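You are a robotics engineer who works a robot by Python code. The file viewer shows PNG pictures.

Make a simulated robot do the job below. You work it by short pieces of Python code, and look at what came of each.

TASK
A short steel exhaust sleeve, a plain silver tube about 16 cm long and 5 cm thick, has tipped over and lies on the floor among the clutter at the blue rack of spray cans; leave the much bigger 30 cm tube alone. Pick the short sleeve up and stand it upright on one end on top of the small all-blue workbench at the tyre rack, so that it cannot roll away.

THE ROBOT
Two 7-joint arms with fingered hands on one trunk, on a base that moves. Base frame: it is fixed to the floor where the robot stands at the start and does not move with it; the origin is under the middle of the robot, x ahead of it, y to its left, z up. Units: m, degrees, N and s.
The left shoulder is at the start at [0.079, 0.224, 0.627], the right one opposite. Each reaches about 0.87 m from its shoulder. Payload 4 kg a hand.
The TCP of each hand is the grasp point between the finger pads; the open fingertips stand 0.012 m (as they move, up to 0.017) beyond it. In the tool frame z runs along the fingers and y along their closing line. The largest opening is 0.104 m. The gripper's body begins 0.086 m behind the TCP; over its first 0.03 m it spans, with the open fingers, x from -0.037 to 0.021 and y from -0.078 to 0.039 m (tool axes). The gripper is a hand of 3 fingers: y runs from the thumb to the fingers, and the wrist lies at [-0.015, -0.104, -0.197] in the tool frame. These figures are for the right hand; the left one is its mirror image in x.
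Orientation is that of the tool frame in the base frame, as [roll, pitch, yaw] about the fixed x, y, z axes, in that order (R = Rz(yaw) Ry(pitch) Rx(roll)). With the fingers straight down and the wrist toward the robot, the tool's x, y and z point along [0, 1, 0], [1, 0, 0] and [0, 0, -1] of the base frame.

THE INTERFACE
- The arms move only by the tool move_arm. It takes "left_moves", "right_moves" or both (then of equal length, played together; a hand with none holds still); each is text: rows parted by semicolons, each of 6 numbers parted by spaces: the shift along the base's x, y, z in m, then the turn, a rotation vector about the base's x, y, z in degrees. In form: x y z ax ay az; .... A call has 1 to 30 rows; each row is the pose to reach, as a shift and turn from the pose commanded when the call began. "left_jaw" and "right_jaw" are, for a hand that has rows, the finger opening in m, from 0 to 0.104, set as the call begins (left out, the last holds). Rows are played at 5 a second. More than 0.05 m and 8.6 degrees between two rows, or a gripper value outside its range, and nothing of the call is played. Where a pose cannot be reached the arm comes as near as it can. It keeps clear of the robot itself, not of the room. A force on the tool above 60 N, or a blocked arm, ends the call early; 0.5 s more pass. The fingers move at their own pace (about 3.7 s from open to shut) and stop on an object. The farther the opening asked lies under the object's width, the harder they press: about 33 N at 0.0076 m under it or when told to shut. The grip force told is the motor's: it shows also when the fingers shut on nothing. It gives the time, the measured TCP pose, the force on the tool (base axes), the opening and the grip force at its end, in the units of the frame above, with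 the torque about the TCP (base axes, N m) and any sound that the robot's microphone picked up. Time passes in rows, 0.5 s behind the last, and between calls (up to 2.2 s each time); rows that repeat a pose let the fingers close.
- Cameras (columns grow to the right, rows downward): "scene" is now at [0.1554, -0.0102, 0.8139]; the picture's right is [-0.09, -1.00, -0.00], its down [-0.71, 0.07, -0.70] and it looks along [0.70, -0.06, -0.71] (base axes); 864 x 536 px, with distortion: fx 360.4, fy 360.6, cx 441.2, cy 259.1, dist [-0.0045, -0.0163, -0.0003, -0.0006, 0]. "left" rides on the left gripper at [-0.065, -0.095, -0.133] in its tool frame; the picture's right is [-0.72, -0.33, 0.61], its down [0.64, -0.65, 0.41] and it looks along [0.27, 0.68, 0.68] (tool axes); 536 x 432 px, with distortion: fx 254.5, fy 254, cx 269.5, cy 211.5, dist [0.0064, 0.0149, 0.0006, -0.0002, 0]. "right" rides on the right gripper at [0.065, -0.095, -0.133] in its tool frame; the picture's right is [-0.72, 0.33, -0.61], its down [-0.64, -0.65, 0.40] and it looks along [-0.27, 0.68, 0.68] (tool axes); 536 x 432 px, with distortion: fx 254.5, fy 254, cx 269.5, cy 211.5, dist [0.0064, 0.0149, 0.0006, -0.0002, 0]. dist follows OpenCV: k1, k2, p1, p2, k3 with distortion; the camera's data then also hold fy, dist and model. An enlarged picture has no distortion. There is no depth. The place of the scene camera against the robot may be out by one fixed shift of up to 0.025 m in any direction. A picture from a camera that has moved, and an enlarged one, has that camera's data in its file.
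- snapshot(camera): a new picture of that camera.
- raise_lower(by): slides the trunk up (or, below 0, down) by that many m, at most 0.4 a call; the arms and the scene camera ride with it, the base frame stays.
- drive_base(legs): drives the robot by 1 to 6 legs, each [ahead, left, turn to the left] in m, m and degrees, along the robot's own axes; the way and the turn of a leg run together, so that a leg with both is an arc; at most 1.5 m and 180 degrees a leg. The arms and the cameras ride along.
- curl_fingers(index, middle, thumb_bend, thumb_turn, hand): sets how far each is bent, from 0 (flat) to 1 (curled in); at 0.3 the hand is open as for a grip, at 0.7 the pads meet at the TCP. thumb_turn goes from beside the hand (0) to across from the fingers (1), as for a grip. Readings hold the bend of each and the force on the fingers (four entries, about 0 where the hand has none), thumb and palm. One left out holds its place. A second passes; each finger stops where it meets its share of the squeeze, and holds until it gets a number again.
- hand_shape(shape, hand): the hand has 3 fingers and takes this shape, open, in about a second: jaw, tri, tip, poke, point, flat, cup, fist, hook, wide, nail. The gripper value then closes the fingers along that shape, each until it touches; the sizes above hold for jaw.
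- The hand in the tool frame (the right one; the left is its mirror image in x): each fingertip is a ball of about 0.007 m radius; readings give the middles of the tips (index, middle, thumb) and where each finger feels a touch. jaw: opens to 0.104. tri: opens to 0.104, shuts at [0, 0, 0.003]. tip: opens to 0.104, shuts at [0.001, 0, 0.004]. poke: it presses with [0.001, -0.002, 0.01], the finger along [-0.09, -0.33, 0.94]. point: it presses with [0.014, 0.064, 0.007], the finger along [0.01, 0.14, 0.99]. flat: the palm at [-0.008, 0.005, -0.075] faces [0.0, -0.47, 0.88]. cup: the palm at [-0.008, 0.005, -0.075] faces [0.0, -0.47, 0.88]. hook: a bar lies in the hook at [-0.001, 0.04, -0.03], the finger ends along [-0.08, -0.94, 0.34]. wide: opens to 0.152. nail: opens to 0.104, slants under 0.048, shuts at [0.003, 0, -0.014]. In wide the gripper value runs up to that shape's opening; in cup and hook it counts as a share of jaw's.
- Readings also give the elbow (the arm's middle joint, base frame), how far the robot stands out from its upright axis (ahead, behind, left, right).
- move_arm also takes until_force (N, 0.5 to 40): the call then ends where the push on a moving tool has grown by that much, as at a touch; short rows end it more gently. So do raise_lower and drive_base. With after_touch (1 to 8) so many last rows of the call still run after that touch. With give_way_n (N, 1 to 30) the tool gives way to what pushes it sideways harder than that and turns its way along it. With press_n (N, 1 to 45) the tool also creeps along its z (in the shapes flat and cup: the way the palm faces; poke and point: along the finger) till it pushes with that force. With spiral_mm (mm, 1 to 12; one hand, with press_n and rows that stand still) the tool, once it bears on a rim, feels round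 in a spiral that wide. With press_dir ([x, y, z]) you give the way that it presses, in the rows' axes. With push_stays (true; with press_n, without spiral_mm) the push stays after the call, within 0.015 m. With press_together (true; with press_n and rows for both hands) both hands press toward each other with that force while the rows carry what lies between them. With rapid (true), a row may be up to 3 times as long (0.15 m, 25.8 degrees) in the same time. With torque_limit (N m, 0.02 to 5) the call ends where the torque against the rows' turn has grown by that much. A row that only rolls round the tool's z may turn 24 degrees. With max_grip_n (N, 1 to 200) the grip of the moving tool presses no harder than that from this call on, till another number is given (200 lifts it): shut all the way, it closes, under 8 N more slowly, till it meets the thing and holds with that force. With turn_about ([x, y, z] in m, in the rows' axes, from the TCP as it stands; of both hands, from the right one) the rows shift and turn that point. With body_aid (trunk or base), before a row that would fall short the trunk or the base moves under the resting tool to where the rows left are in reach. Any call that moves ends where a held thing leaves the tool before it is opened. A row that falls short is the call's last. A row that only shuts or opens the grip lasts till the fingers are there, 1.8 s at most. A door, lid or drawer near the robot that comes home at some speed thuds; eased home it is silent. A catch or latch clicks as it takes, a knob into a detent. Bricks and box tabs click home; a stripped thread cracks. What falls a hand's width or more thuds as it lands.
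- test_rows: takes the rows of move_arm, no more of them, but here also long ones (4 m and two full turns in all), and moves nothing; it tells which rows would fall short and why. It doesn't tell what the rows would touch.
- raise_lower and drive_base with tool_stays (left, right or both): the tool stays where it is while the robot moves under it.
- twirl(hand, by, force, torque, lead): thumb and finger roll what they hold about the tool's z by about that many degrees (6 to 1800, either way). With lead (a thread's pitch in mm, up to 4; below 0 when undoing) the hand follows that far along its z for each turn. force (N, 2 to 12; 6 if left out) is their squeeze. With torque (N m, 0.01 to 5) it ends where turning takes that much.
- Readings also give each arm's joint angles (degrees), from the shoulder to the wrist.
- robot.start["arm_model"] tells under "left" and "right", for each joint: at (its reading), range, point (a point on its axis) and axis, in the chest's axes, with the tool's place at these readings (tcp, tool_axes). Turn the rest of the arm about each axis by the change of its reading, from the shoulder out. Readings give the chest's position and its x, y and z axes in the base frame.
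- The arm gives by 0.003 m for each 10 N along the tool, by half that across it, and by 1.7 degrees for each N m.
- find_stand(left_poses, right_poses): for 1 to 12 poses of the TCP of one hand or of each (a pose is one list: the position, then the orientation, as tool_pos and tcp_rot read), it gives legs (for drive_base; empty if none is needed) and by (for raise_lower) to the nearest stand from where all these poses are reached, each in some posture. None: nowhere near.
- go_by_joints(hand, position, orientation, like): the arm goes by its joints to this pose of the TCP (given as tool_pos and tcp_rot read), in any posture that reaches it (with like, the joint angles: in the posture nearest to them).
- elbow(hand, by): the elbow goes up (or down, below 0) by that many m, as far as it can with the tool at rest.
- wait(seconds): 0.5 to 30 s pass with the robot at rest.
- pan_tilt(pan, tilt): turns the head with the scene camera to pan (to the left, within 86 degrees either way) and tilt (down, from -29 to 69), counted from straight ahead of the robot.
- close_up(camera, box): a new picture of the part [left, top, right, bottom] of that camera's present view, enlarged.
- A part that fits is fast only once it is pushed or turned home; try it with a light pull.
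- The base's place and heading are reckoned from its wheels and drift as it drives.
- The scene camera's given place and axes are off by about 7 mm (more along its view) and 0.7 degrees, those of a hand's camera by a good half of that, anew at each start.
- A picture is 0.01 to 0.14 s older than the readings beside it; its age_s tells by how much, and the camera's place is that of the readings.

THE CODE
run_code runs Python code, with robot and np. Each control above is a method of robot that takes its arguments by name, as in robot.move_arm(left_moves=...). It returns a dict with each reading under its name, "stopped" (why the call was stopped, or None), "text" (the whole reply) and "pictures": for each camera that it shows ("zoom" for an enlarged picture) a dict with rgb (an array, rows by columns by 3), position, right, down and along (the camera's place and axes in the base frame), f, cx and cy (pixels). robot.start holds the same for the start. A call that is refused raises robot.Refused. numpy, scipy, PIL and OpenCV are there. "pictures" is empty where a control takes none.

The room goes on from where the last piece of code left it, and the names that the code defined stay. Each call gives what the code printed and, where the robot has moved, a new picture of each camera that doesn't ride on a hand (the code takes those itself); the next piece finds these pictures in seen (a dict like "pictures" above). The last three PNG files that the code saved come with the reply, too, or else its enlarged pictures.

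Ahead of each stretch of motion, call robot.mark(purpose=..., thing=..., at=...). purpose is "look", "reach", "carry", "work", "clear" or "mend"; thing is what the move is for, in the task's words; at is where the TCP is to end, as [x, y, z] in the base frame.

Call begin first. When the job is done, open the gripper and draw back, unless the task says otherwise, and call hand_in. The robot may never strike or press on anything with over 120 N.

Request:
begin()

```text
The code runs in /workdir/runs/start0.
time_s: 0.0
left_tool_pos: [0.4993, 0.0926, 0.2726]
left_tcp_rot: [-179.9, -0.1, 90.0]
left_ft_force: [-0.2, -0.8, -0.1]
left_wrist_torque: [0.01, 0.0, -0.02]
left_gripper_width: 0.1034
left_grip_force: 0.0
left_shape: jaw
left_bend: [0.3, 0.3, 0.3, 0.97]
left_finger forces: [0.0, 0.0, 0.0, 0.0, 0.1, 0.0]
left_fingertips: [[-0.0059, 0.0576, 0.0025], [0.0105, 0.0594, 0.0037], [0.0002, -0.0587, 0.0025]]
left_joint angles: [25.7, 33.9, -43.0, 120.1, 12.7, -89.7, 57.3]
left_elbow: [0.235, 0.3746, 0.388]
right_tool_pos: [0.5177, -0.3239, 0.304]
right_tcp_rot: [-180.0, 0.0, 90.0]
right_ft_force: [-0.3, -0.9, -0.1]
right_wrist_torque: [0.01, -0.03, 0.03]
right_gripper_width: 0.1036
right_grip_force: 0.1
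right_shape: jaw
right_bend: [0.3, 0.3, 0.3, 0.97]
right_finger forces: [0.0, 0.1, 0.1, 0.0, 0.0, 0.0]
right_fingertips: [[0.0059, 0.0585, 0.0026], [-0.01, 0.0582, 0.0045], [0.0002, -0.0599, 0.0016]]
right_joint angles: [5.1, 39.0, 0.2, 118.4, 31.9, -81.4, 18.9]
right_elbow: [0.129, -0.4273, 0.3808]
trunk travel left (down, up): [-0.04, 0.9]
robot x, y, heading: [0.0005, 0.0009, 0.3]
stands out: [0.593, 0.335, 0.45, 0.502]
chest position: [-0.0002, -0.0, 0.624]
chest axes: [[1.0, 0.0, -0.002], [0.0, 1.0, 0.0007], [0.002, -0.0007, 1.0]]
head pan, tilt: [-5.3, 45.5]
at 0 s; pictures: scene
```

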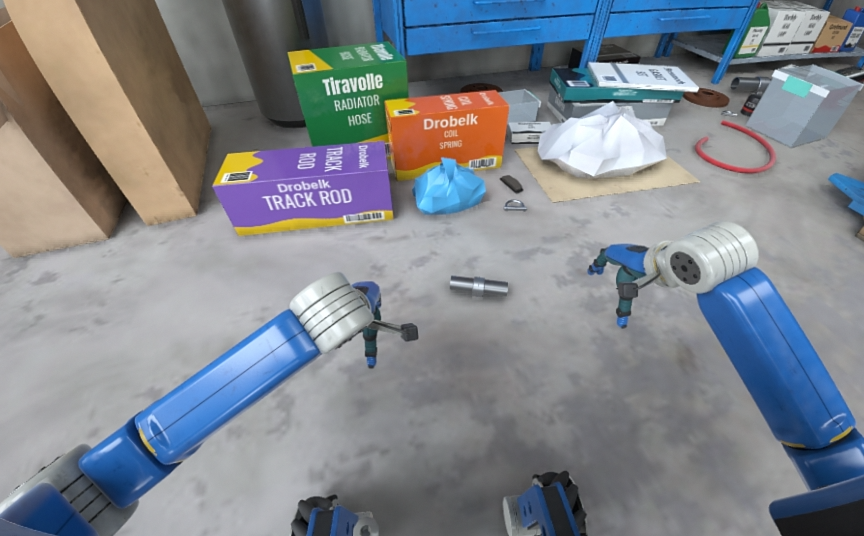

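```python
import numpy as np, cv2
from PIL import Image
print(robot.start.keys())
print(robot.start['arm_model'])
P=robot.start['pictures']['scene']
print({k:v for k,v in P.items() if k!='rgb'})
r=robot.close_up(camera='scene',box=[430,255,530,317])
print(r.keys())
Z=r['pictures']['zoom']
print({k:v for k,v in Z.items() if k!='rgb'}, Z['rgb'].shape)
```

```text
dict_keys(['stopped', 'text', 'time_s', 'left_tool_pos', 'left_tcp_rot', 'left_ft_force', 'left_wrist_torque', 'left_gripper_width', 'left_grip_force', 'left_shape', 'left_bend', 'left_finger forces', 'left_fingertips', 'left_joint angles', 'left_elbow', 'right_tool_pos', 'right_tcp_rot', 'right_ft_force', 'right_wrist_torque', 'right_gripper_width', 'right_grip_force', 'right_shape', 'right_bend', 'right_finger forces', 'right_fingertips', 'right_joint angles', 'right_elbow', 'trunk travel left (down, up)', 'robot x, y, heading', 'stands out', 'chest position', 'chest axes', 'head pan, tilt', 'pictures', 'arm_model'])
{'left': {'at': [25.72, 33.89, -43.01, 120.14, 12.69, -89.68, 57.32], 'range': [[-66.0, 170.0], [-23.0, 147.0], [-147.0, 147.0], [2.0, 144.0], [-164.0, 164.0], [-115.0, 115.0], [-172.0, 172.0]], 'point': [[0.0688, 0.1554, 0.0009], [0.0777, 0.2248, 0.0028], [0.1178, 0.2756, -0.0681], [0.2336, 0.3742, -0.2353], [0.3, 0.2917, -0.2224], [0.3945, 0.1086, -0.1523], [0.4277, 0.1086, -0.1961]], 'axis': [[0.0006, -0.9555, -0.2949], [0.9001, -0.128, 0.4165], [-0.4172, -0.5291, 0.7389], [-0.5219, -0.5261, -0.6714], [-0.434, 0.8414, -0.322], [-0.6705, -0.5404, -0.5084], [-0.6042, 0.0, 0.7968]], 'slides': [False, False, False, False, False, False, False], 'tcp': [0.4995, 0.0935, -0.3492], 'tool_axes': [[-0.0004, 1.0, -0.0003], [1.0, 0.0004, 0.003], [0.003, -0.0003, -1.0]]}, 'right': {'at': [5.08, 39.0, 0.17, 118.42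, 31.88, -81.4, 18.86], 'range': [[-66.0, 170.0], [-23.0, 147.0], [-147.0, 147.0], [2.0, 144.0], [-164.0, 164.0], [-115.0, 115.0], [-172.0, 172.0]], 'point': [[0.0688, -0.1546, 0.0011], [0.0706, -0.2246, 0.0012], [0.0786, -0.2849, -0.073], [0.1273, -0.425, -0.2435], [0.2293, -0.4085, -0.217], [0.4112, -0.3388, -0.12], [0.4444, -0.3388, -0.1638]], 'axis': [[-0.0006, -0.9551, 0.2961], [-0.9959, -0.0262, -0.0865], [0.0837, -0.6287, -0.7731], [-0.0371, -0.7773, 0.6281], [0.8359, 0.3203, 0.4457], [0.2578, -0.946, 0.1964], [0.6042, -0.0008, -0.7969]], 'slides': [False, False, False, False, False, False, False], 'tcp': [0.5162, -0.3239, -0.317], 'tool_axes': [[-0.0002, 1.0, -0.0012], [1.0, 0.0002, 0.0029], [0.0029, -0.0012, -1.0]]}}
{'position': array([ 0.1554, -0.0102,  0.8139]), 'right': array([-9.230e-02, -9.957e-01, -5.000e-04]), 'down': array([-0.7111,  0.0663, -0.7   ]), 'along': array([ 0.697 , -0.0643, -0.7142]), 'f': 360.4, 'cx': 441.2, 'cy': 259.1, 'fy': 360.6, 'dist': array([-0.0045, -0.0163, -0.0003, -0.0006,  0.    ]), 'model': 'radial', 'age_s': 0.039}
dict_keys(['stopped', 'text', '8.63 times; it has an f, cx and cy of its own', 'pictures'])
{'position': array([ 0.1554, -0.0102,  0.8139]), 'right': array([-9.230e-02, -9.957e-01, -5.000e-04]), 'down': array([-0.7111,  0.0663, -0.7   ]), 'along': array([ 0.697 , -0.0643, -0.7142]), 'f': 3110.8, 'cx': 96.9, 'cy': 36.4, 'age_s': 0.039} (538, 864, 3)
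at 0 s; pictures: 002_zoom.png
```

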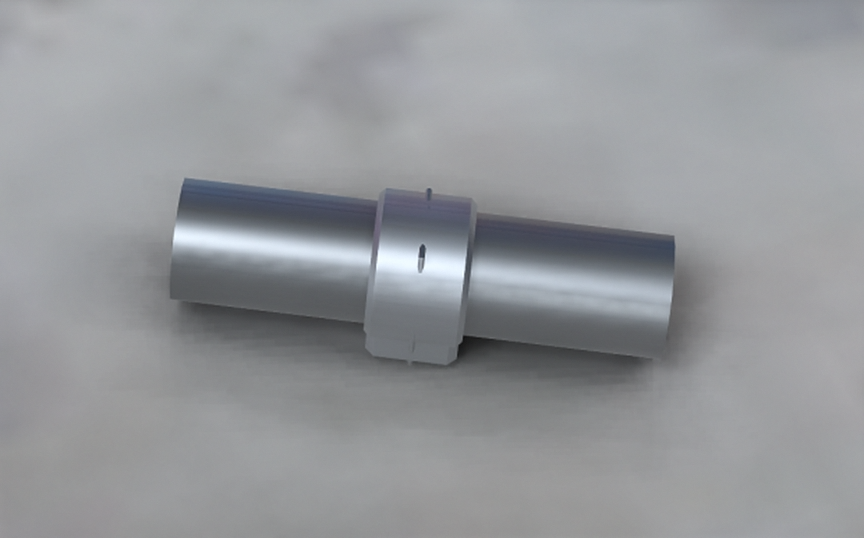

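```python
def ray(P,u,v):
    if 'dist' in P and P.get('dist') is not None:
        K=np.array([[P['f'],0,P['cx']],[0,P.get('fy',P['f']),P['cy']],[0,0,1]])
        x,y=cv2.undistortPoints(np.array([[[u,v]]],float),K,np.array(P['dist'],float))[0,0]
    else:
        x=(u-P['cx'])/P['f']; y=(v-P['cy'])/P.get('fy',P['f'])
    d=np.array(P['right'])*x+np.array(P['down'])*y+np.array(P['along'])
    return np.array(P['position']),d/np.linalg.norm(d)
def hit(P,u,v,z=0):
    o,d=ray(P,u,v); return o+d*(z-o[2])/d[2]
def proj(P,X):
    X=np.array(X,float)-P['position']
    c=np.array([X@P['right'],X@P['down'],X@P['along']])
    if P.get('dist') is not None:
        K=np.array([[P['f'],0,P['cx']],[0,P.get('fy',P['f']),P['cy']],[0,0,1]])
        return cv2.projectPoints(c[None],np.zeros(3),np.zeros(3),K,np.array(P['dist'],float))[0][0,0]
    return np.array([P['f']*c[0]/c[2]+P['cx'],P['f']*c[1]/c[2]+P['cy']])
np.set_printoptions(precision=4,suppress=True)
Z0=Z
a=hit(Z,176,238,0.026);b=hit(Z,671,297,0.026)
print(a,b,np.linalg.norm(a-b),(a+b)/2)
dist=np.linalg.norm((a+b)/2-Z['position']);print(dist, 122/Z['f']*dist, 172/Z['f']*dist)
r=robot.close_up(camera='scene',box=[680,40,864,154]); Z2=r['pictures']['zoom']
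print(hit(P,735,83,0.03),hit(P,770,85,0.03))
```

```text
[ 0.8282 -0.0987  0.026 ] [ 0.7878 -0.2574  0.026 ] 0.16374365903766533 [ 0.808  -0.1781  0.026 ]
1.0367360643602361 0.04065893013113952 0.05732242608652456
[ 2.2404 -1.9913  0.03  ] [ 2.2079 -2.208   0.03  ]
at 0 s; pictures: 003_zoom.png
```

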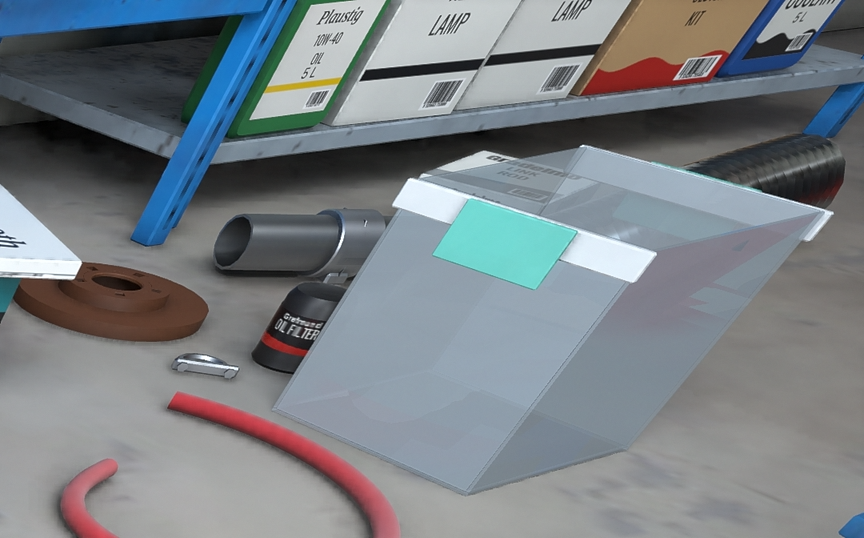

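```python
robot.mark(purpose='look',thing='small all-blue workbench at the tyre rack',at=[0.5177,-0.3239,0.304])
r=robot.pan_tilt(pan=-60,tilt=5)
S1=robot.snapshot(camera='scene')['pictures']['scene']
```

```text
at 2 s; pictures: scene
```

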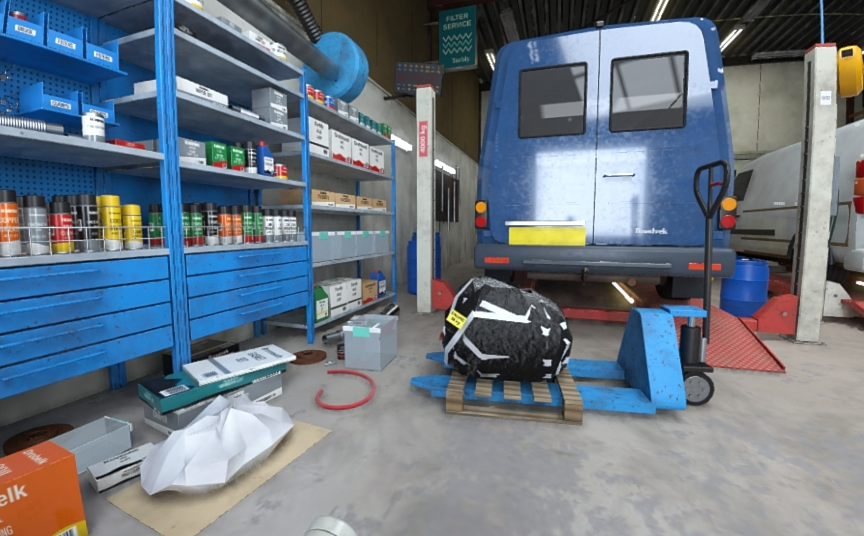

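```python
r=robot.pan_tilt(pan=86,tilt=5)
S2=robot.snapshot(camera='scene')['pictures']['scene']
```

```text
at 4 s; pictures: scene
```

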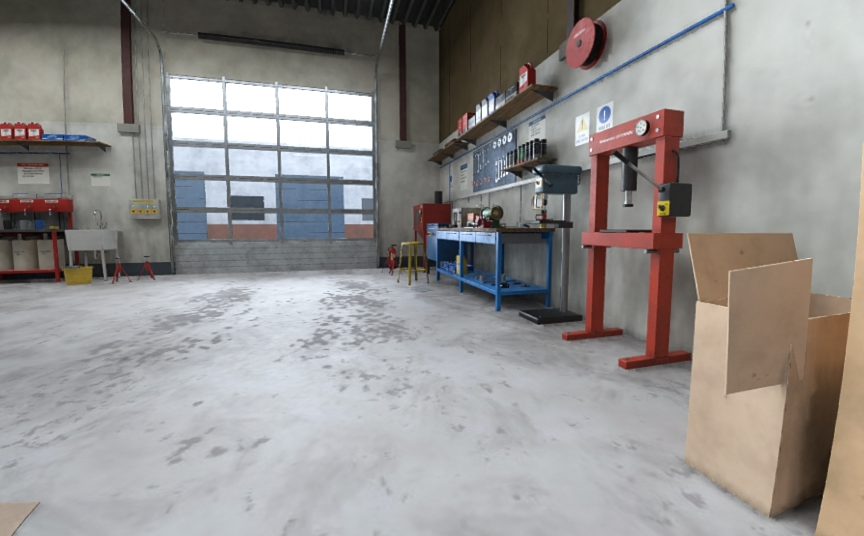

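```python
from scipy.spatial.transform import Rotation as Rot
for n,uv in dict(purpleL=(236,236),purpleR=(393,220),bag=(440,214),clamp=(515,210),card=(150,224),card2=(105,240),card3=(10,256),wheelL=(315,497),wheelR=(555,474)).items():
    print(n,hit(P,*uv))
print('cardboard left',hit(S2,38,503),hit(S2,0,503),hit(S2,15,535))
print(robot.find_stand(right_poses=[[0.808,-0.178,0.025,180,0,75.7],[0.808,-0.178,0.15,180,0,75.7]]))
print(r['text'])
```

```text
purpleL [1.1229 0.5976 0.    ]
purpleR [1.1583 0.0684 0.    ]
bag [ 1.1766 -0.1002  0.    ]
clamp [ 1.1744 -0.3749  0.    ]
card [1.2176 0.9246 0.    ]
card2 [1.1454 1.0437 0.    ]
card3 [1.0971 1.3499 0.    ]
wheelL [0.3325 0.2181 0.    ]
wheelR [ 0.3284 -0.255   0.    ]
cardboard left [-1.1955  1.2492  0.    ] [-1.3293  1.2214  0.    ] [-1.1401  1.0888  0.    ]
{'stopped': None, 'text': 'legs: [[0.3, 0.075, 0.0]]\nby: 0.0', 'legs': [[0.3, 0.075, 0.0]], 'by': 0.0, 'pictures': {}}
time_s: 4.3
left_tool_pos: [0.4996, 0.0925, 0.2723]
left_tcp_rot: [-179.9, -0.1, 90.0]
left_ft_force: [-0.5, -0.3, -0.5]
left_wrist_torque: [0.0, -0.04, -0.01]
left_gripper_width: 0.1034
left_grip_force: 0.1
left_shape: jaw
left_bend: [0.3, 0.3, 0.3, 0.97]
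left_finger forces: [0.1, 0.0, 0.1, 0.0, 0.0, 0.1]
left_fingertips: [[-0.0059, 0.0576, 0.0025], [0.0105, 0.0594, 0.0037], [0.0002, -0.0587, 0.0025]]
left_joint angles: [25.8, 33.8, -43.0, 120.0, 12.7, -89.7, 57.3]
left_elbow: [0.2375, 0.3734, 0.3915]
right_tool_pos: [0.5174, -0.324, 0.3038]
right_tcp_rot: [-180.0, 0.0, 90.0]
right_ft_force: [0.6, 0.1, 0.7]
right_wrist_torque: [0.01, 0.01, -0.02]
right_gripper_width: 0.1036
right_grip_force: 0.1
right_shape: jaw
right_bend: [0.3, 0.3, 0.3, 0.97]
right_finger forces: [0.1, 0.1, 0.0, 0.0, 0.0, 0.0]
right_fingertips: [[0.0059, 0.0585, 0.0026], [-0.01, 0.0582, 0.0045], [0.0002, -0.0599, 0.0016]]
right_joint angles: [5.1, 39.0, 0.2, 118.4, 31.9, -81.4, 18.8]
right_elbow: [0.129, -0.4273, 0.3808]
trunk travel left (down, up): [-0.04, 0.9]
robot x, y, heading: [0.0005, 0.0009, 0.3]
stands out: [0.593, 0.335, 0.449, 0.502]
chest position: [-0.0002, -0.0, 0.624]
chest axes: [[1.0, 0.0, -0.0019], [0.0, 1.0, 0.0006], [0.0019, -0.0006, 1.0]]
head pan, tilt: [85.9, 5.1]
at 4 s; pictures: scene
```

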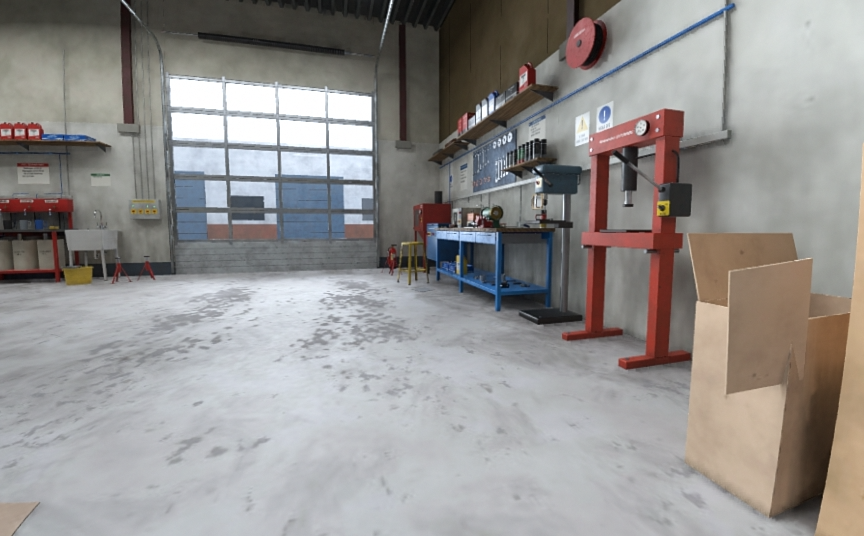

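```python
p=np.array(r['right_tool_pos'])
for d in (0.2,0.25,0.3):
    t=np.array([0.808-d,-0.178,0.02])-p
    print(d,robot.test_rows(right_moves=f"{t[0]} {t[1]} {t[2]+0.1} 0 0 -14.3; {t[0]} {t[1]} {t[2]} 0 0 -14.3")['text'])
```

```text
0.2 every row is in reach
right fingertips at the last pose, as now bent (base frame): [[0.665, -0.187, 0.019], [0.662, -0.203, 0.018], [0.551, -0.164, 0.02]]
0.25 every row is in reach
right fingertips at the last pose, as now bent (base frame): [[0.615, -0.187, 0.019], [0.612, -0.203, 0.018], [0.501, -0.164, 0.02]]
0.3 every row is in reach
right fingertips at the last pose, as now bent (base frame): [[0.565, -0.187, 0.019], [0.562, -0.203, 0.018], [0.451, -0.164, 0.02]]
at 4 s; pictures: scene
```

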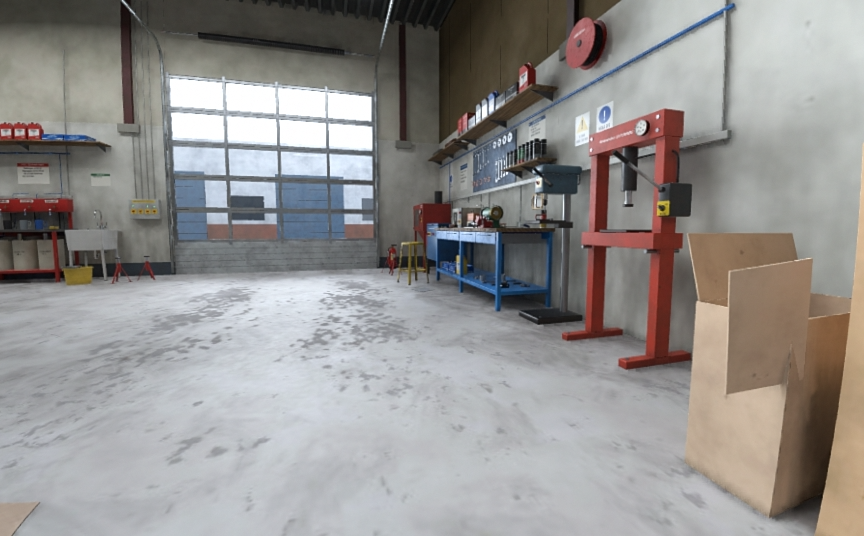

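```python
robot.mark(purpose='reach',thing='short steel exhaust sleeve',at=[0.808,-0.178,0.025])
robot.pan_tilt(pan=-15,tilt=52)
r=robot.drive_base(legs=[[0.25,0,0]])
def st(r,h='right'):
    for k in ['stopped','time_s',h+'_tool_pos',h+'_tcp_rot',h+'_ft_force',h+'_wrist_torque',h+'_gripper_width',h+'_grip_force',h+'_finger forces',h+'_fingertips',h+'_joint angles',h+'_elbow','robot x, y, heading','stands out','chest position','trunk travel left (down, up)']:
        print(k,r.get(k))
    print([ (k,r[k]) for k in r if k not in robot.start])
st(r)
S3=robot.snapshot(camera='scene')['pictures']['scene']
u,v=proj(S3,[0.808,-0.178,0.026]);print(u,v)
Z3=robot.close_up(camera='scene',box=[int(u-60),int(v-38),int(u+60),int(v+38)])['pictures']['zoom']
R3=robot.snapshot(camera='right')['pictures']['right']
u,v=proj(R3,[0.808,-0.178,0.026]);print(u,v)
Image.fromarray(Z3['rgb']).save('z3.png');Image.fromarray(R3['rgb']).save('r3.png')
```

```text
stopped None
time_s 8.4
right_tool_pos [0.7687, -0.3232, 0.3047]
right_tcp_rot [-180.0, 0.0, 90.0]
right_ft_force [-0.2, 1.0, 0.5]
right_wrist_torque [-0.04, -0.03, 0.0]
right_gripper_width 0.1037
right_grip_force 0.1
right_finger forces [0.1, 0.0, 0.0, 0.1, 0.1, 0.0]
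right_fingertips [[0.0059, 0.0585, 0.0026], [-0.01, 0.0582, 0.0045], [0.0002, -0.0599, 0.0016]]
right_joint angles [5.1, 39.0, 0.2, 118.4, 32.0, -81.5, 18.9]
right_elbow [0.382, -0.4243, 0.3812]
robot x, y, heading [0.2528, -0.0004, -0.0]
stands out [0.593, 0.348, 0.45, 0.502]
chest position [0.2534, 0.0008, 0.625]
trunk travel left (down, up) [-0.04, 0.9]
[]
458.25341162550103 313.0195093086754
73.74570618115786 230.28597687698192
at 8 s; pictures: scene, z3.png, r3.png
```

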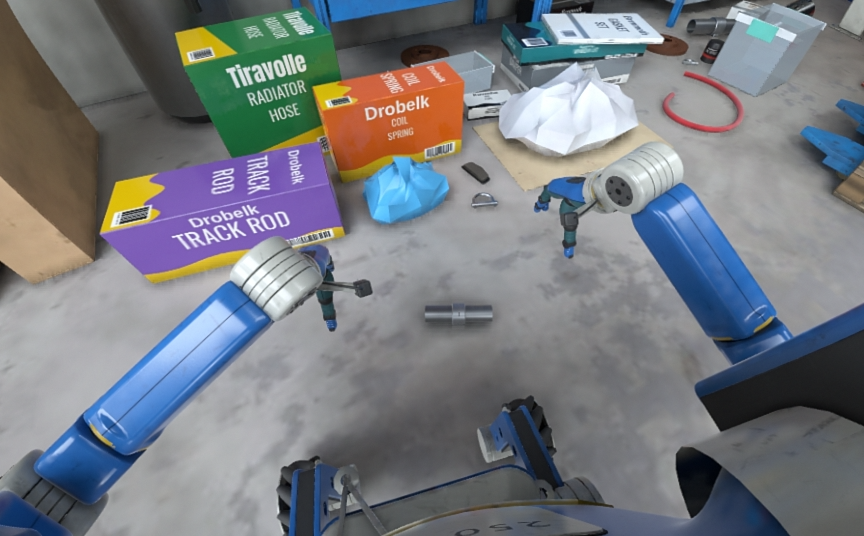

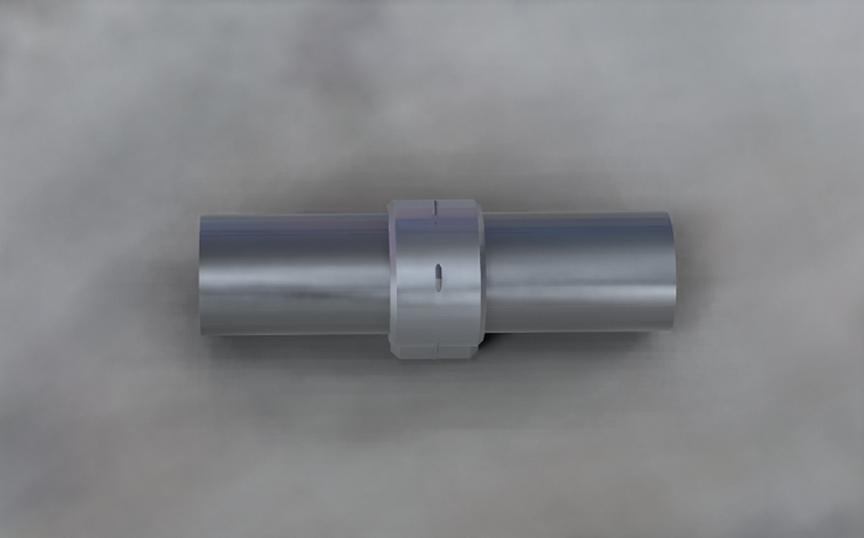

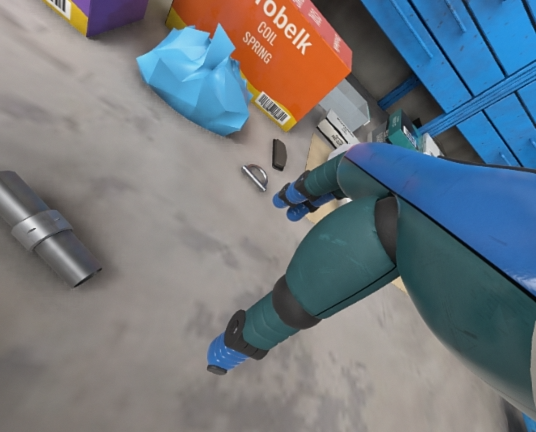

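```python
a=hit(Z3,200,275,0.026);b=hit(Z3,671,271,0.026);print(a,b,np.linalg.norm(a-b),(a+b)/2, np.degrees(np.arctan2(*(a-b)[[1,0]])))
ZR=robot.close_up(camera='right',box=[0,160,160,300])['pictures']['zoom']
L3=robot.snapshot(camera='left')['pictures']['left']
u,v=proj(L3,[0.808,-0.178,0.026]);print(u,v)
Image.fromarray(ZR['rgb']).save('zr.png');Image.fromarray(L3['rgb']).save('l3.png')
```

```text
[ 0.8265 -0.0994  0.026 ] [ 0.7859 -0.2571  0.026 ] 0.16292381661203 [ 0.8062 -0.1782  0.026 ] 75.56387195423582
558.2565589008724 146.32156521971876
at 8 s; pictures: zr.png, l3.png
```

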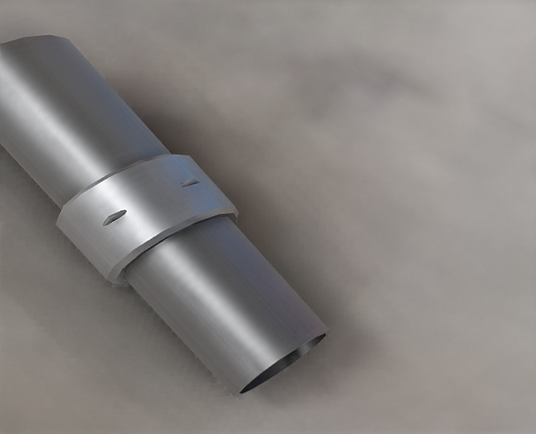

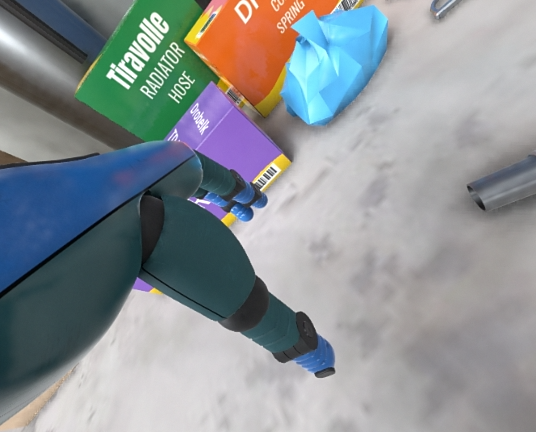

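```python
def tri(*obs):
    A=np.zeros((3,3));B=np.zeros(3);rs=[ray(*o) for o in obs]
    for o,d in rs:
        M=np.eye(3)-np.outer(d,d);A+=M;B+=M@o
    X=np.linalg.solve(A,B)
    return X,[float(np.linalg.norm(np.cross(X-o,d)).round(4)) for o,d in rs]
ZL=robot.close_up(camera='left',box=[446,145,536,225])['pictures']['zoom']
for z in (0.022,0.026,0.03,0.035):
    print(z,hit(ZR,284,363,z),hit(L3,476,198,z))
print(tri((ZR,284,363),(Z3,671,271),(Z0,671,297)))
print(tri((L3,476,198),(Z3,200,275),(Z0,176,238)))
print('pin',tri((ZR,115,216),(Z3,438,277),(Z0,422,258)))
o,d=ray(ZR,241,393);o,d2=ray(ZR,327,333);print(np.linalg.norm(d-d2)*np.linalg.norm(hit(ZR,284,363,0.026)-o))
```

```text
0.022 [ 0.7703 -0.2339  0.022 ] [ 0.8123 -0.086   0.022 ]
0.026 [ 0.7693 -0.2342  0.026 ] [ 0.8107 -0.0848  0.026 ]
0.03 [ 0.7684 -0.2344  0.03  ] [ 0.8091 -0.0836  0.03  ]
0.035 [ 0.7672 -0.2347  0.035 ] [ 0.8071 -0.0821  0.035 ]
(array([ 0.7579, -0.2412,  0.0718]), [0.0043, 0.0047, 0.006])
(array([ 0.8161, -0.0932,  0.0345]), [0.0127, 0.0071, 0.0056])
pin (array([ 0.7667, -0.1655,  0.0869]), [0.0019, 0.0051, 0.0044])
0.03646630738705087
at 8 s; pictures: 024_zoom.png
```

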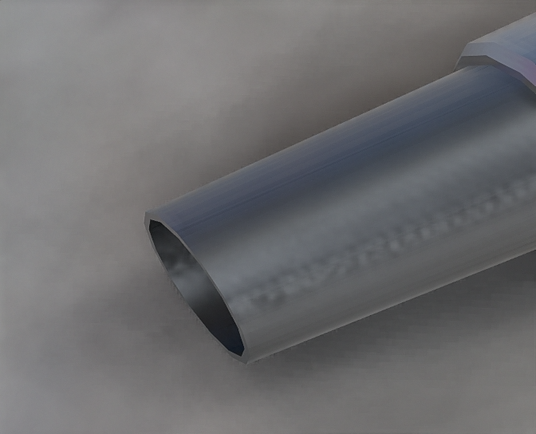

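```python
def Rm(rpy): return Rot.from_euler('xyz',rpy,degrees=True)
def rows_to(r,pos,R,h='right',step=0.035,astep=6.5,via=None,nmin=2):
    p0=np.array(r[h+'_tool_pos']);R0=Rm(r[h+'_tcp_rot'])
    rv=(R*R0.inv()).as_rotvec(degrees=True);dp=np.array(pos)-p0
    def path(s):
        if via is None: return dp*s
        c=np.array(via)-p0; return 2*s*(1-s)*c+s*s*dp
    for n in range(nmin,31):
        t=np.linspace(0,1,n+1); s=0.5*t+0.5*(3*t*t-2*t**3)
        pts=np.array([path(x) for x in s])
        if np.linalg.norm(np.diff(pts,axis=0),axis=1).max()<=step and np.diff(s).max()*np.linalg.norm(rv)<=astep: break
    return '; '.join(' '.join(f'{v:.4f}' for v in [*path(x),*(rv*x)]) for x in s[1:])
rows=rows_to(r,[0.789,-0.159,0.115],Rm([180,0,75.3]),via=[0.785,-0.19,0.24])
print(robot.test_rows(right_moves=rows)['text'])
robot.mark(purpose='reach',thing='short steel exhaust sleeve',at=[0.789,-0.159,0.025])
r=robot.move_arm(right_moves=rows,right_jaw=0.09);st(r)
R4=robot.snapshot(camera='right')['pictures']['right']
u,v=proj(R4,[0.789,-0.159,0.026]);print(u,v)
ZR4=robot.close_up(camera='right',box=[int(u-115),int(v-105),int(u+125),int(v+105)])['pictures']['zoom']
Image.fromarray(R4['rgb']).save('r4.png');Image.fromarray(ZR4['rgb']).save('zr4.png')
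```

```text
every row is in reach
right fingertips at the last pose, as now bent (base frame): [[0.847, -0.168, 0.113], [0.844, -0.185, 0.112], [0.732, -0.145, 0.114]]
stopped None
time_s 11.1
right_tool_pos [0.7885, -0.1593, 0.116]
right_tcp_rot [-179.7, 0.3, 75.6]
right_ft_force [0.5, 0.5, -0.5]
right_wrist_torque [-0.03, 0.01, -0.02]
right_gripper_width 0.0909
right_grip_force 0.1
right_finger forces [0.0, 0.1, 0.0, 0.0, 0.0, 0.0]
right_fingertips [[0.0062, 0.0526, 0.004], [-0.0111, 0.0521, 0.0045], [-0.0001, -0.0529, 0.0032]]
right_joint angles [7.6, 13.7, -24.4, 93.8, -9.8, -67.7, 45.4]
right_elbow [0.3961, -0.286, 0.3174]
robot x, y, heading [0.2524, -0.0004, -0.0]
stands out [0.608, 0.348, 0.45, 0.357]
chest position [0.2539, 0.0007, 0.6232]
trunk travel left (down, up) [-0.04, 0.9]
[("right joints allow a turn about the tool's z of", [0.0, -200.0])]
204.8876000981109 285.98210163165356
at 11 s; pictures: scene, r4.png, zr4.png
```

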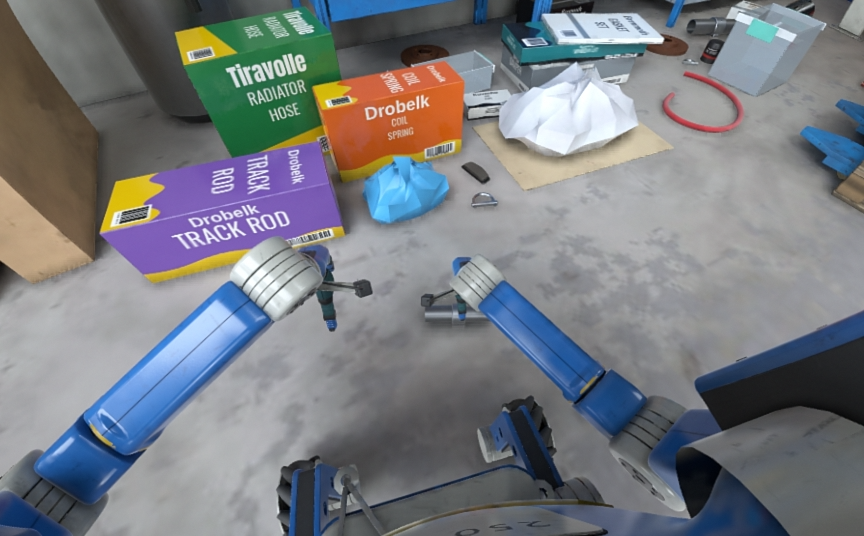

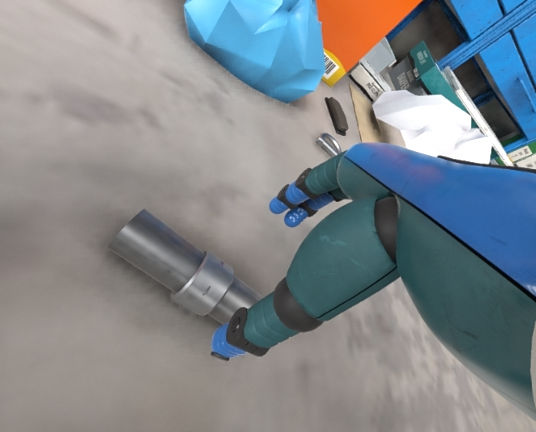

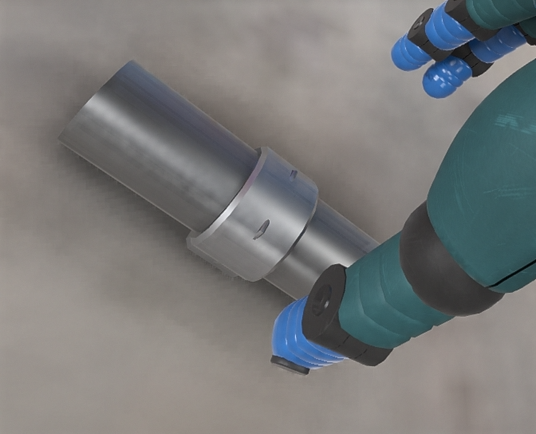

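```python
print('pin1',tri((ZR,115,216),(ZR4,261,230)))
print('pin2',tri((ZR,190,182),(ZR4,294,175)))
print('left end',tri((ZL,196,289),(ZR4,96,100)),hit(ZR4,96,100,0.025))
def overlay(P,c,ax,L=0.158,rad=0.0195,cr=0.0245,cw=0.031,name='ov.png'):
    im=np.ascontiguousarray(P['rgb'].copy());ax=np.array(ax,float);ax/=np.linalg.norm(ax)
    e1=np.cross(ax,[0.3,0.1,1] if abs(ax[2])<0.9 else [1,0,0]);e1/=np.linalg.norm(e1);e2=np.cross(ax,e1)
    for s,rr in ((-L/2,rad),(L/2,rad),(-cw/2,cr),(cw/2,cr)):
        pts=np.array([proj(P,np.array(c)+ax*s+rr*(np.cos(t)*e1+np.sin(t)*e2)) for t in np.linspace(0,2*np.pi,40)])
        cv2.polylines(im,[(pts*16).astype(np.int32)],True,(255,0,0),1,cv2.LINE_AA,4)
    Image.fromarray(im).save(name)
ax=[np.cos(np.radians(75.3)),np.sin(np.radians(75.3)),0]
c=[0.789,-0.159,0.025]
overlay(ZR4,c,ax,name='o1.png');overlay(ZR,c,ax,name='o2.png');overlay(ZL,c,ax,name='o3.png')
```

```text
pin1 (array([ 0.7773, -0.1529,  0.0477]), [0.0012, 0.0012])
pin2 (array([ 0.8028, -0.1597,  0.0494]), [0.0016, 0.0016])
left end (array([ 0.8011, -0.0778,  0.0491]), [0.0, 0.0]) [ 0.8117 -0.0784  0.025 ]
at 11 s; pictures: o1.png, o2.png, o3.png
```

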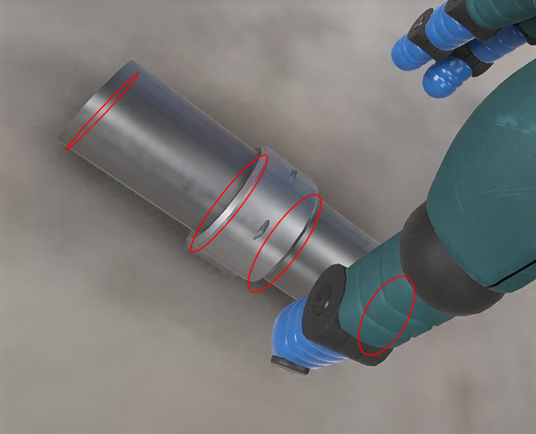

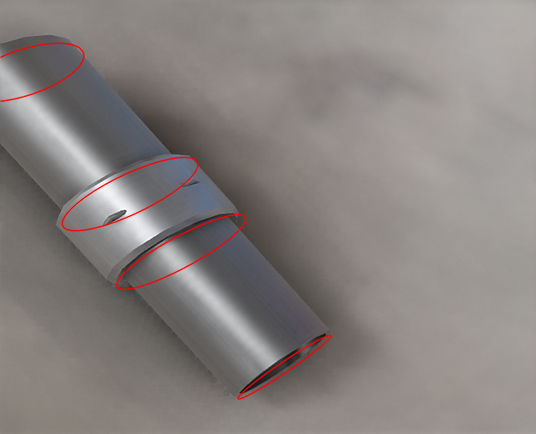

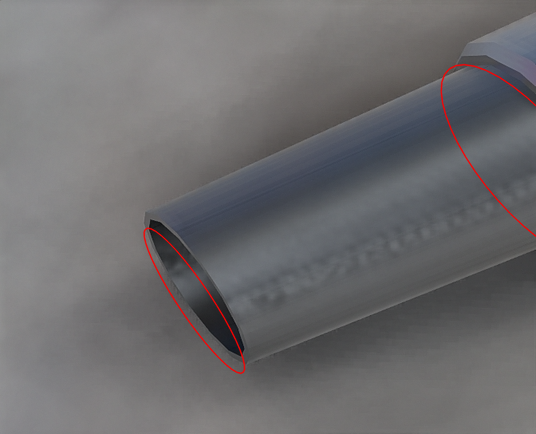

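```python
robot.mark(purpose='reach',thing='short steel exhaust sleeve',at=[0.790,-0.156,0.022])
r=robot.move_arm(right_moves=rows_to(r,[0.7900,-0.1560,0.0225],Rm([180.3,0.3,75.6]),step=0.025));st(r)
R5=robot.snapshot(camera='right')['pictures']['right'];Image.fromarray(R5['rgb']).save('r5.png')
ZR5=robot.close_up(camera='right',box=[130,140,400,380])['pictures']['zoom'];Image.fromarray(ZR5['rgb']).save('zr5.png')
```

```text
stopped None
time_s 12.5
right_tool_pos [0.7914, -0.1564, 0.0224]
right_tcp_rot [180.0, -0.1, 75.5]
right_ft_force [-0.1, 0.1, -0.1]
right_wrist_torque [0.0, -0.01, 0.01]
right_gripper_width 0.0909
right_grip_force 0.1
right_finger forces [0.0, 0.1, 0.1, 0.1, 0.0, 0.0]
right_fingertips [[0.0062, 0.0526, 0.004], [-0.0111, 0.0521, 0.0045], [-0.0001, -0.0529, 0.0032]]
right_joint angles [10.7, 13.0, -29.8, 74.1, -13.7, -52.0, 55.9]
right_elbow [0.411, -0.2809, 0.3216]
robot x, y, heading [0.2524, -0.0004, -0.0]
stands out [0.61, 0.348, 0.45, 0.355]
chest position [0.254, 0.0006, 0.6233]
trunk travel left (down, up) [-0.04, 0.9]
[("right joints allow a turn about the tool's z of", [0.0, -50.0])]
at 13 s; pictures: scene, r5.png, zr5.png
```

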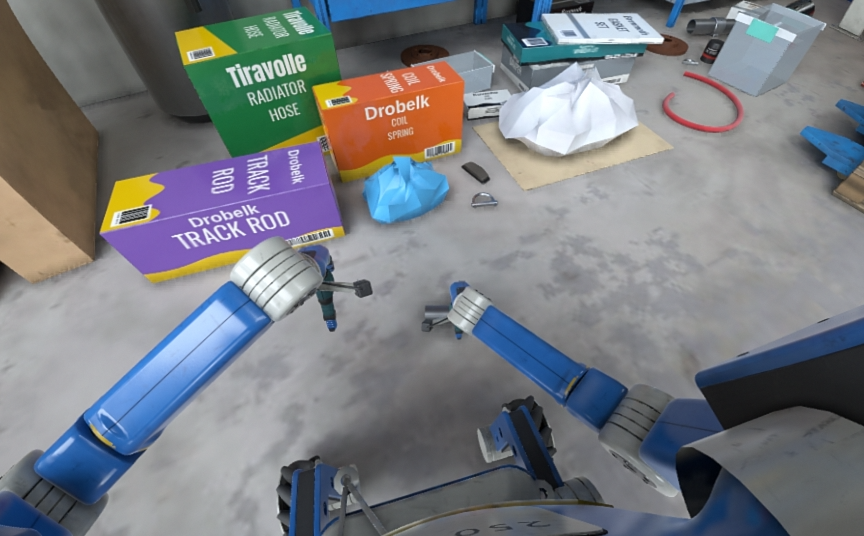

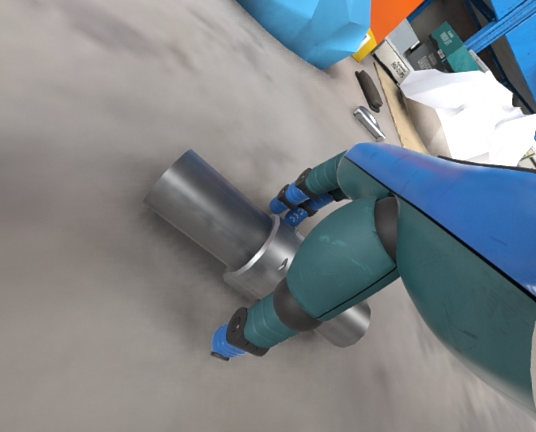

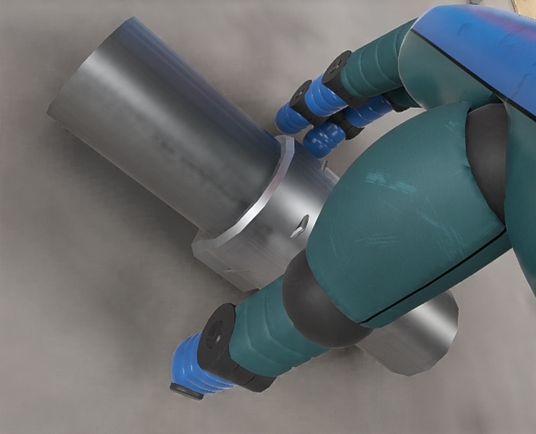

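```python
print('pin1',tri((ZR,115,216),(ZR4,261,230),(ZR5,300,227)))
e=tri((ZR4,96,100),(ZR5,90,63));print('left end',e)
def totool(r,X,h='right'): return Rm(r[h+'_tcp_rot']).inv().apply(np.array(X)-r[h+'_tool_pos'])
def fromtool(r,X,h='right'): return Rm(r[h+'_tcp_rot']).apply(X)+np.array(r[h+'_tool_pos'])
pin=totool(r,tri((ZR,115,216),(ZR4,261,230),(ZR5,300,227))[0]);print(pin,totool(r,e[0]))
for t in r['right_fingertips']: print(proj(ZR5,fromtool(r,t)))
overlay(ZR5,[0.7895,-0.157,0.027],ax,name='o1.png')
```

```text
pin1 (array([ 0.7775, -0.1528,  0.0473]), [0.0014, 0.0011, 0.0004])
left end (array([ 0.8116, -0.0778,  0.0254]), [0.0006, 0.0006])
[ 0.     -0.0143 -0.0249] [ 0.0811 -0.0001 -0.0028]
[292.3138 119.0569]
[317.7285 144.2904]
[202.7947 354.9574]
at 13 s; pictures: o1.png
```

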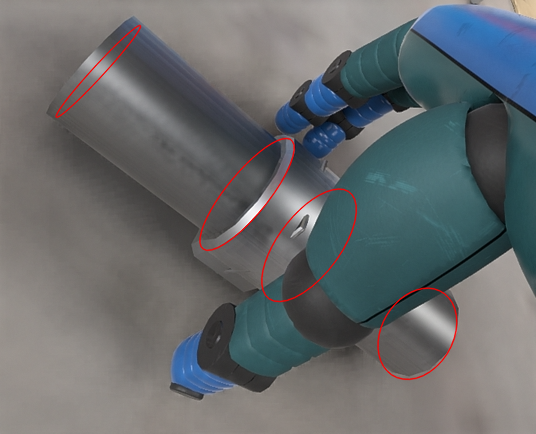

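```python
r=robot.move_arm(right_moves='0 0 0 0 0 0',right_jaw=0.0);st(r);print(r['text'])
ZR6=robot.close_up(camera='right',box=[130,140,400,380])['pictures']['zoom']
```

```text
stopped None
time_s 16.0
right_tool_pos [0.792, -0.1553, 0.0236]
right_tcp_rot [180.0, -0.1, 75.5]
right_ft_force [0.5, -1.1, -0.8]
right_wrist_torque [-0.01, 0.01, -0.01]
right_gripper_width 0.0384
right_grip_force 33.1
right_finger forces [21.1, 9.8, 0.0, 0.0, 30.6, 0.1]
right_fingertips [[0.0052, 0.0291, 0.0041], [-0.0117, 0.0297, 0.0028], [0.002, -0.0264, 0.0025]]
right_joint angles [10.8, 13.0, -29.8, 74.1, -13.7, -52.1, 55.8]
right_elbow [0.4106, -0.2736, 0.3213]
robot x, y, heading [0.2524, -0.0004, -0.0]
stands out [0.602, 0.348, 0.45, 0.355]
chest position [0.2543, 0.0006, 0.6233]
trunk travel left (down, up) [-0.04, 0.9]
[('left_mean force', [0.15, 0.15, -0.02]), ('right_mean force', [0.36, -0.09, 0.01]), ('right_touch', [[0.005, 0.025, 0.0016], [-0.0107, 0.0258, 0.0025], [0.0007, -0.0222, 0.0014]]), ("right joints allow a turn about the tool's z of", [0.0, -50.0])]
time_s: 16.0
left_tool_pos: [0.7526, 0.094, 0.273]
left_tcp_rot: [-179.9, -0.1, 90.0]
left_ft_force: [-0.4, -0.4, 0.3]
left_mean force: [0.15, 0.15, -0.02]
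left_wrist_torque: [0.02, -0.02, 0.01]
left_gripper_width: 0.1034
left_grip_force: 0.0
left_shape: jaw
left_bend: [0.3, 0.3, 0.3, 0.97]
left_finger forces: [0.0, 0.1, 0.0, 0.0, 0.0, 0.0]
left_fingertips: [[-0.0059, 0.0576, 0.0025], [0.0105, 0.0594, 0.0037], [0.0002, -0.0587, 0.0025]]
left_joint angles: [25.7, 33.9, -43.0, 120.1, 12.7, -89.8, 57.3]
left_elbow: [0.4836, 0.3745, 0.3915]
right_tool_pos: [0.792, -0.1553, 0.0236]
right_tcp_rot: [180.0, -0.1, 75.5]
right_ft_force: [0.5, -1.1, -0.8]
right_mean force: [0.36, -0.09, 0.01]
right_wrist_torque: [-0.01, 0.01, -0.01]
right_gripper_width: 0.0384
right_grip_force: 33.1
right_shape: jaw
right_bend: [0.53, 0.53, 0.55, 1.0]
right_finger forces: [21.1, 9.8, 0.0, 0.0, 30.6, 0.1]
right_fingertips: [[0.0052, 0.0291, 0.0041], [-0.0117, 0.0297, 0.0028], [0.002, -0.0264, 0.0025]]
right_touch: [[0.005, 0.025, 0.0016], [-0.0107, 0.0258, 0.0025], [0.0007, -0.0222, 0.0014]]
right_joint angles: [10.8, 13.0, -29.8, 74.1, -13.7, -52.1, 55.8]
right_elbow: [0.4106, -0.2736, 0.3213]
right joints allow a turn about the tool's z of: [0.0, -50.0]
trunk travel left (down, up): [-0.04, 0.9]
robot x, y, heading: [0.2524, -0.0004, -0.0]
stands out: [0.602, 0.348, 0.45, 0.355]
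chest position: [0.2543, 0.0006, 0.6233]
chest axes: [[1.0, -0.0001, -0.0026], [0.0001, 1.0, 0.0], [0.0026, 0.0, 1.0]]
head pan, tilt: [-15.0, 52.0]
at 16 s; pictures: scene, 035_zoom.png
```

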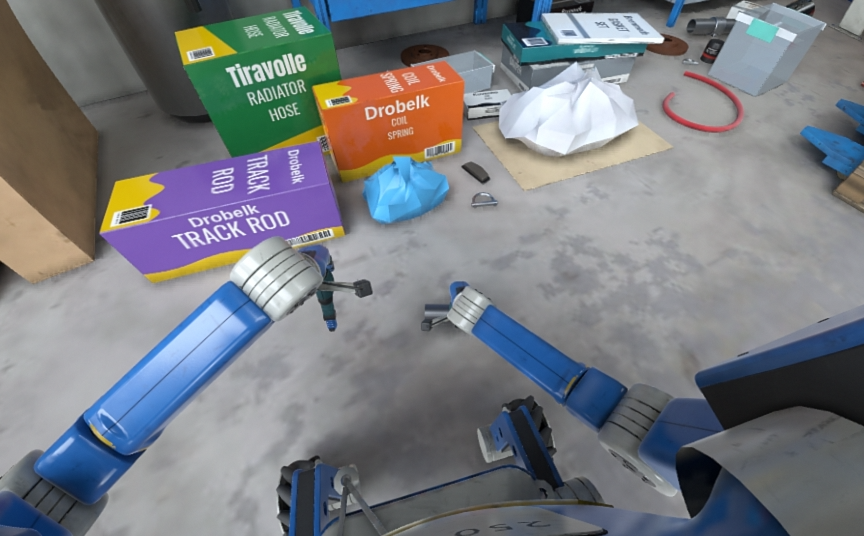

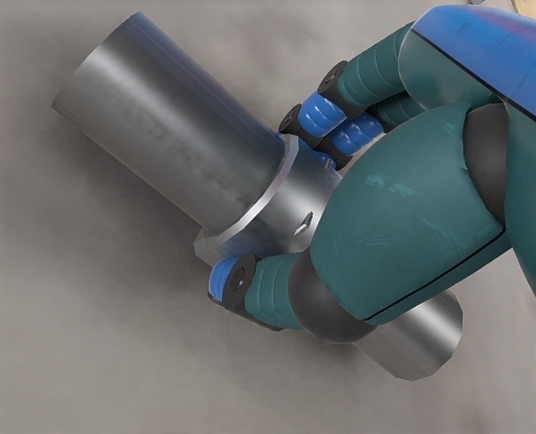

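```python
def Rup(psi):
    c,s=np.cos(np.radians(psi)),np.sin(np.radians(psi))
    return Rot.from_matrix(np.array([[0,0,1],[s,-c,0],[c,s,0]]).T)
def lift_rows(r,pos,R,n=20,hold=0.18):
    p0=np.array(r['right_tool_pos']);R0=Rm(r['right_tcp_rot'])
    rv=(R*R0.inv()).as_rotvec(degrees=True);dp=np.array(pos)-p0
    out=[]
    for t in np.linspace(0,1,n+1)[1:]:
        s=0.4*t+0.6*(3*t*t-2*t**3);q=max(0,(t-hold)/(1-hold));q=0.6*q+0.4*(3*q*q-2*q**3)
        out.append([dp[0]*q,dp[1]*q,dp[2]*s,*(rv*q)])
    o=np.array(out);print(np.linalg.norm(np.diff(o[:,:3],axis=0),axis=1).max(),np.linalg.norm(np.diff(o[:,3:],axis=0),axis=1).max())
    return '; '.join(' '.join(f'{v:.4f}' for v in x) for x in out)
for psi in (35,50):
    rows=lift_rows(r,[0.80,-0.19,0.38],Rup(psi))
    print(robot.test_rows(right_moves=rows)['text'])
```

```text
0.023255126927270515 7.073193743610263
every row is in reach
right fingertips at the last pose, as now bent (base frame): [[0.819, -0.212, 0.384], [0.819, -0.214, 0.367], [0.787, -0.168, 0.38]]
0.023255126927270515 6.773935183047241
every row is in reach
right fingertips at the last pose, as now bent (base frame): [[0.824, -0.206, 0.384], [0.824, -0.208, 0.367], [0.781, -0.172, 0.38]]
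at 16 s; pictures: scene
```

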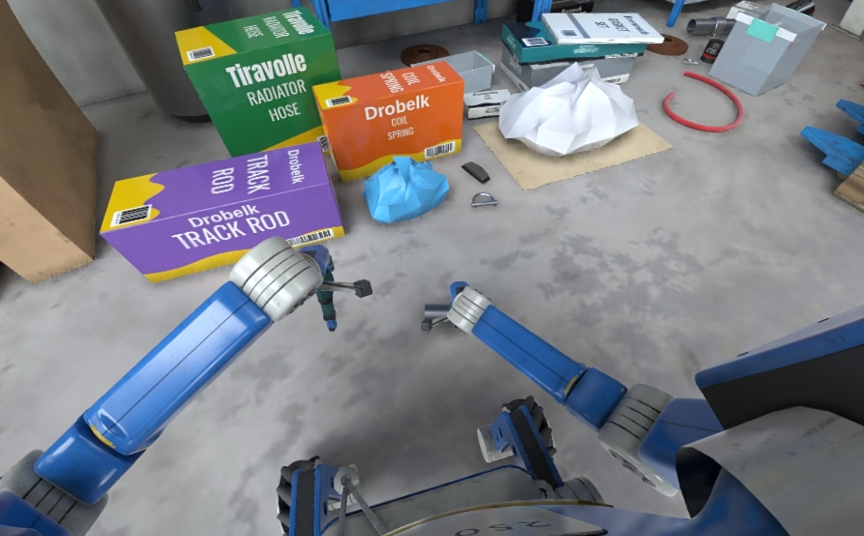

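```python
robot.mark(purpose='carry',thing='short steel exhaust sleeve',at=[0.82,-0.19,0.36])
r=robot.move_arm(right_moves=lift_rows(r,[0.82,-0.19,0.36],Rup(42)));st(r)
ZR7=robot.close_up(camera='right',box=[130,140,400,380])['pictures']['zoom']
```

```text
0.02205182674075805 6.918313062339791
stopped stopped in row 12 (right hand): the held thing left the tool; the commanded pose is now the measured one
time_s 19.4
right_tool_pos [0.8041, -0.1717, 0.221]
right_tcp_rot [171.3, -41.0, 65.8]
right_ft_force [0.1, -0.1, 0.7]
right_wrist_torque [0.03, 0.01, 0.02]
right_gripper_width 0.0046
right_grip_force 0.0
right_finger forces [0.0, 0.1, 0.0, 0.0, 0.0, 0.1]
right_fingertips [[0.006, 0.0126, 0.004], [-0.0106, 0.0099, 0.004], [-0.0003, -0.008, 0.0031]]
right_joint angles [1.0, 36.1, -27.3, 110.4, -1.2, -41.8, 90.5]
right_elbow [0.3555, -0.4013, 0.3596]
robot x, y, heading [0.2524, -0.0004, -0.0]
stands out [0.586, 0.348, 0.45, 0.481]
chest position [0.2539, 0.0003, 0.6237]
trunk travel left (down, up) [-0.041, 0.899]
[("right joints allow a turn about the tool's z of", [130.0, -320.0]), ('heard', 'thud'), ('stopped in row 12 (right hand)', 'the held thing left the tool; the commanded pose is now the measured one')]
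at 19 s; pictures: scene, 041_zoom.png
```

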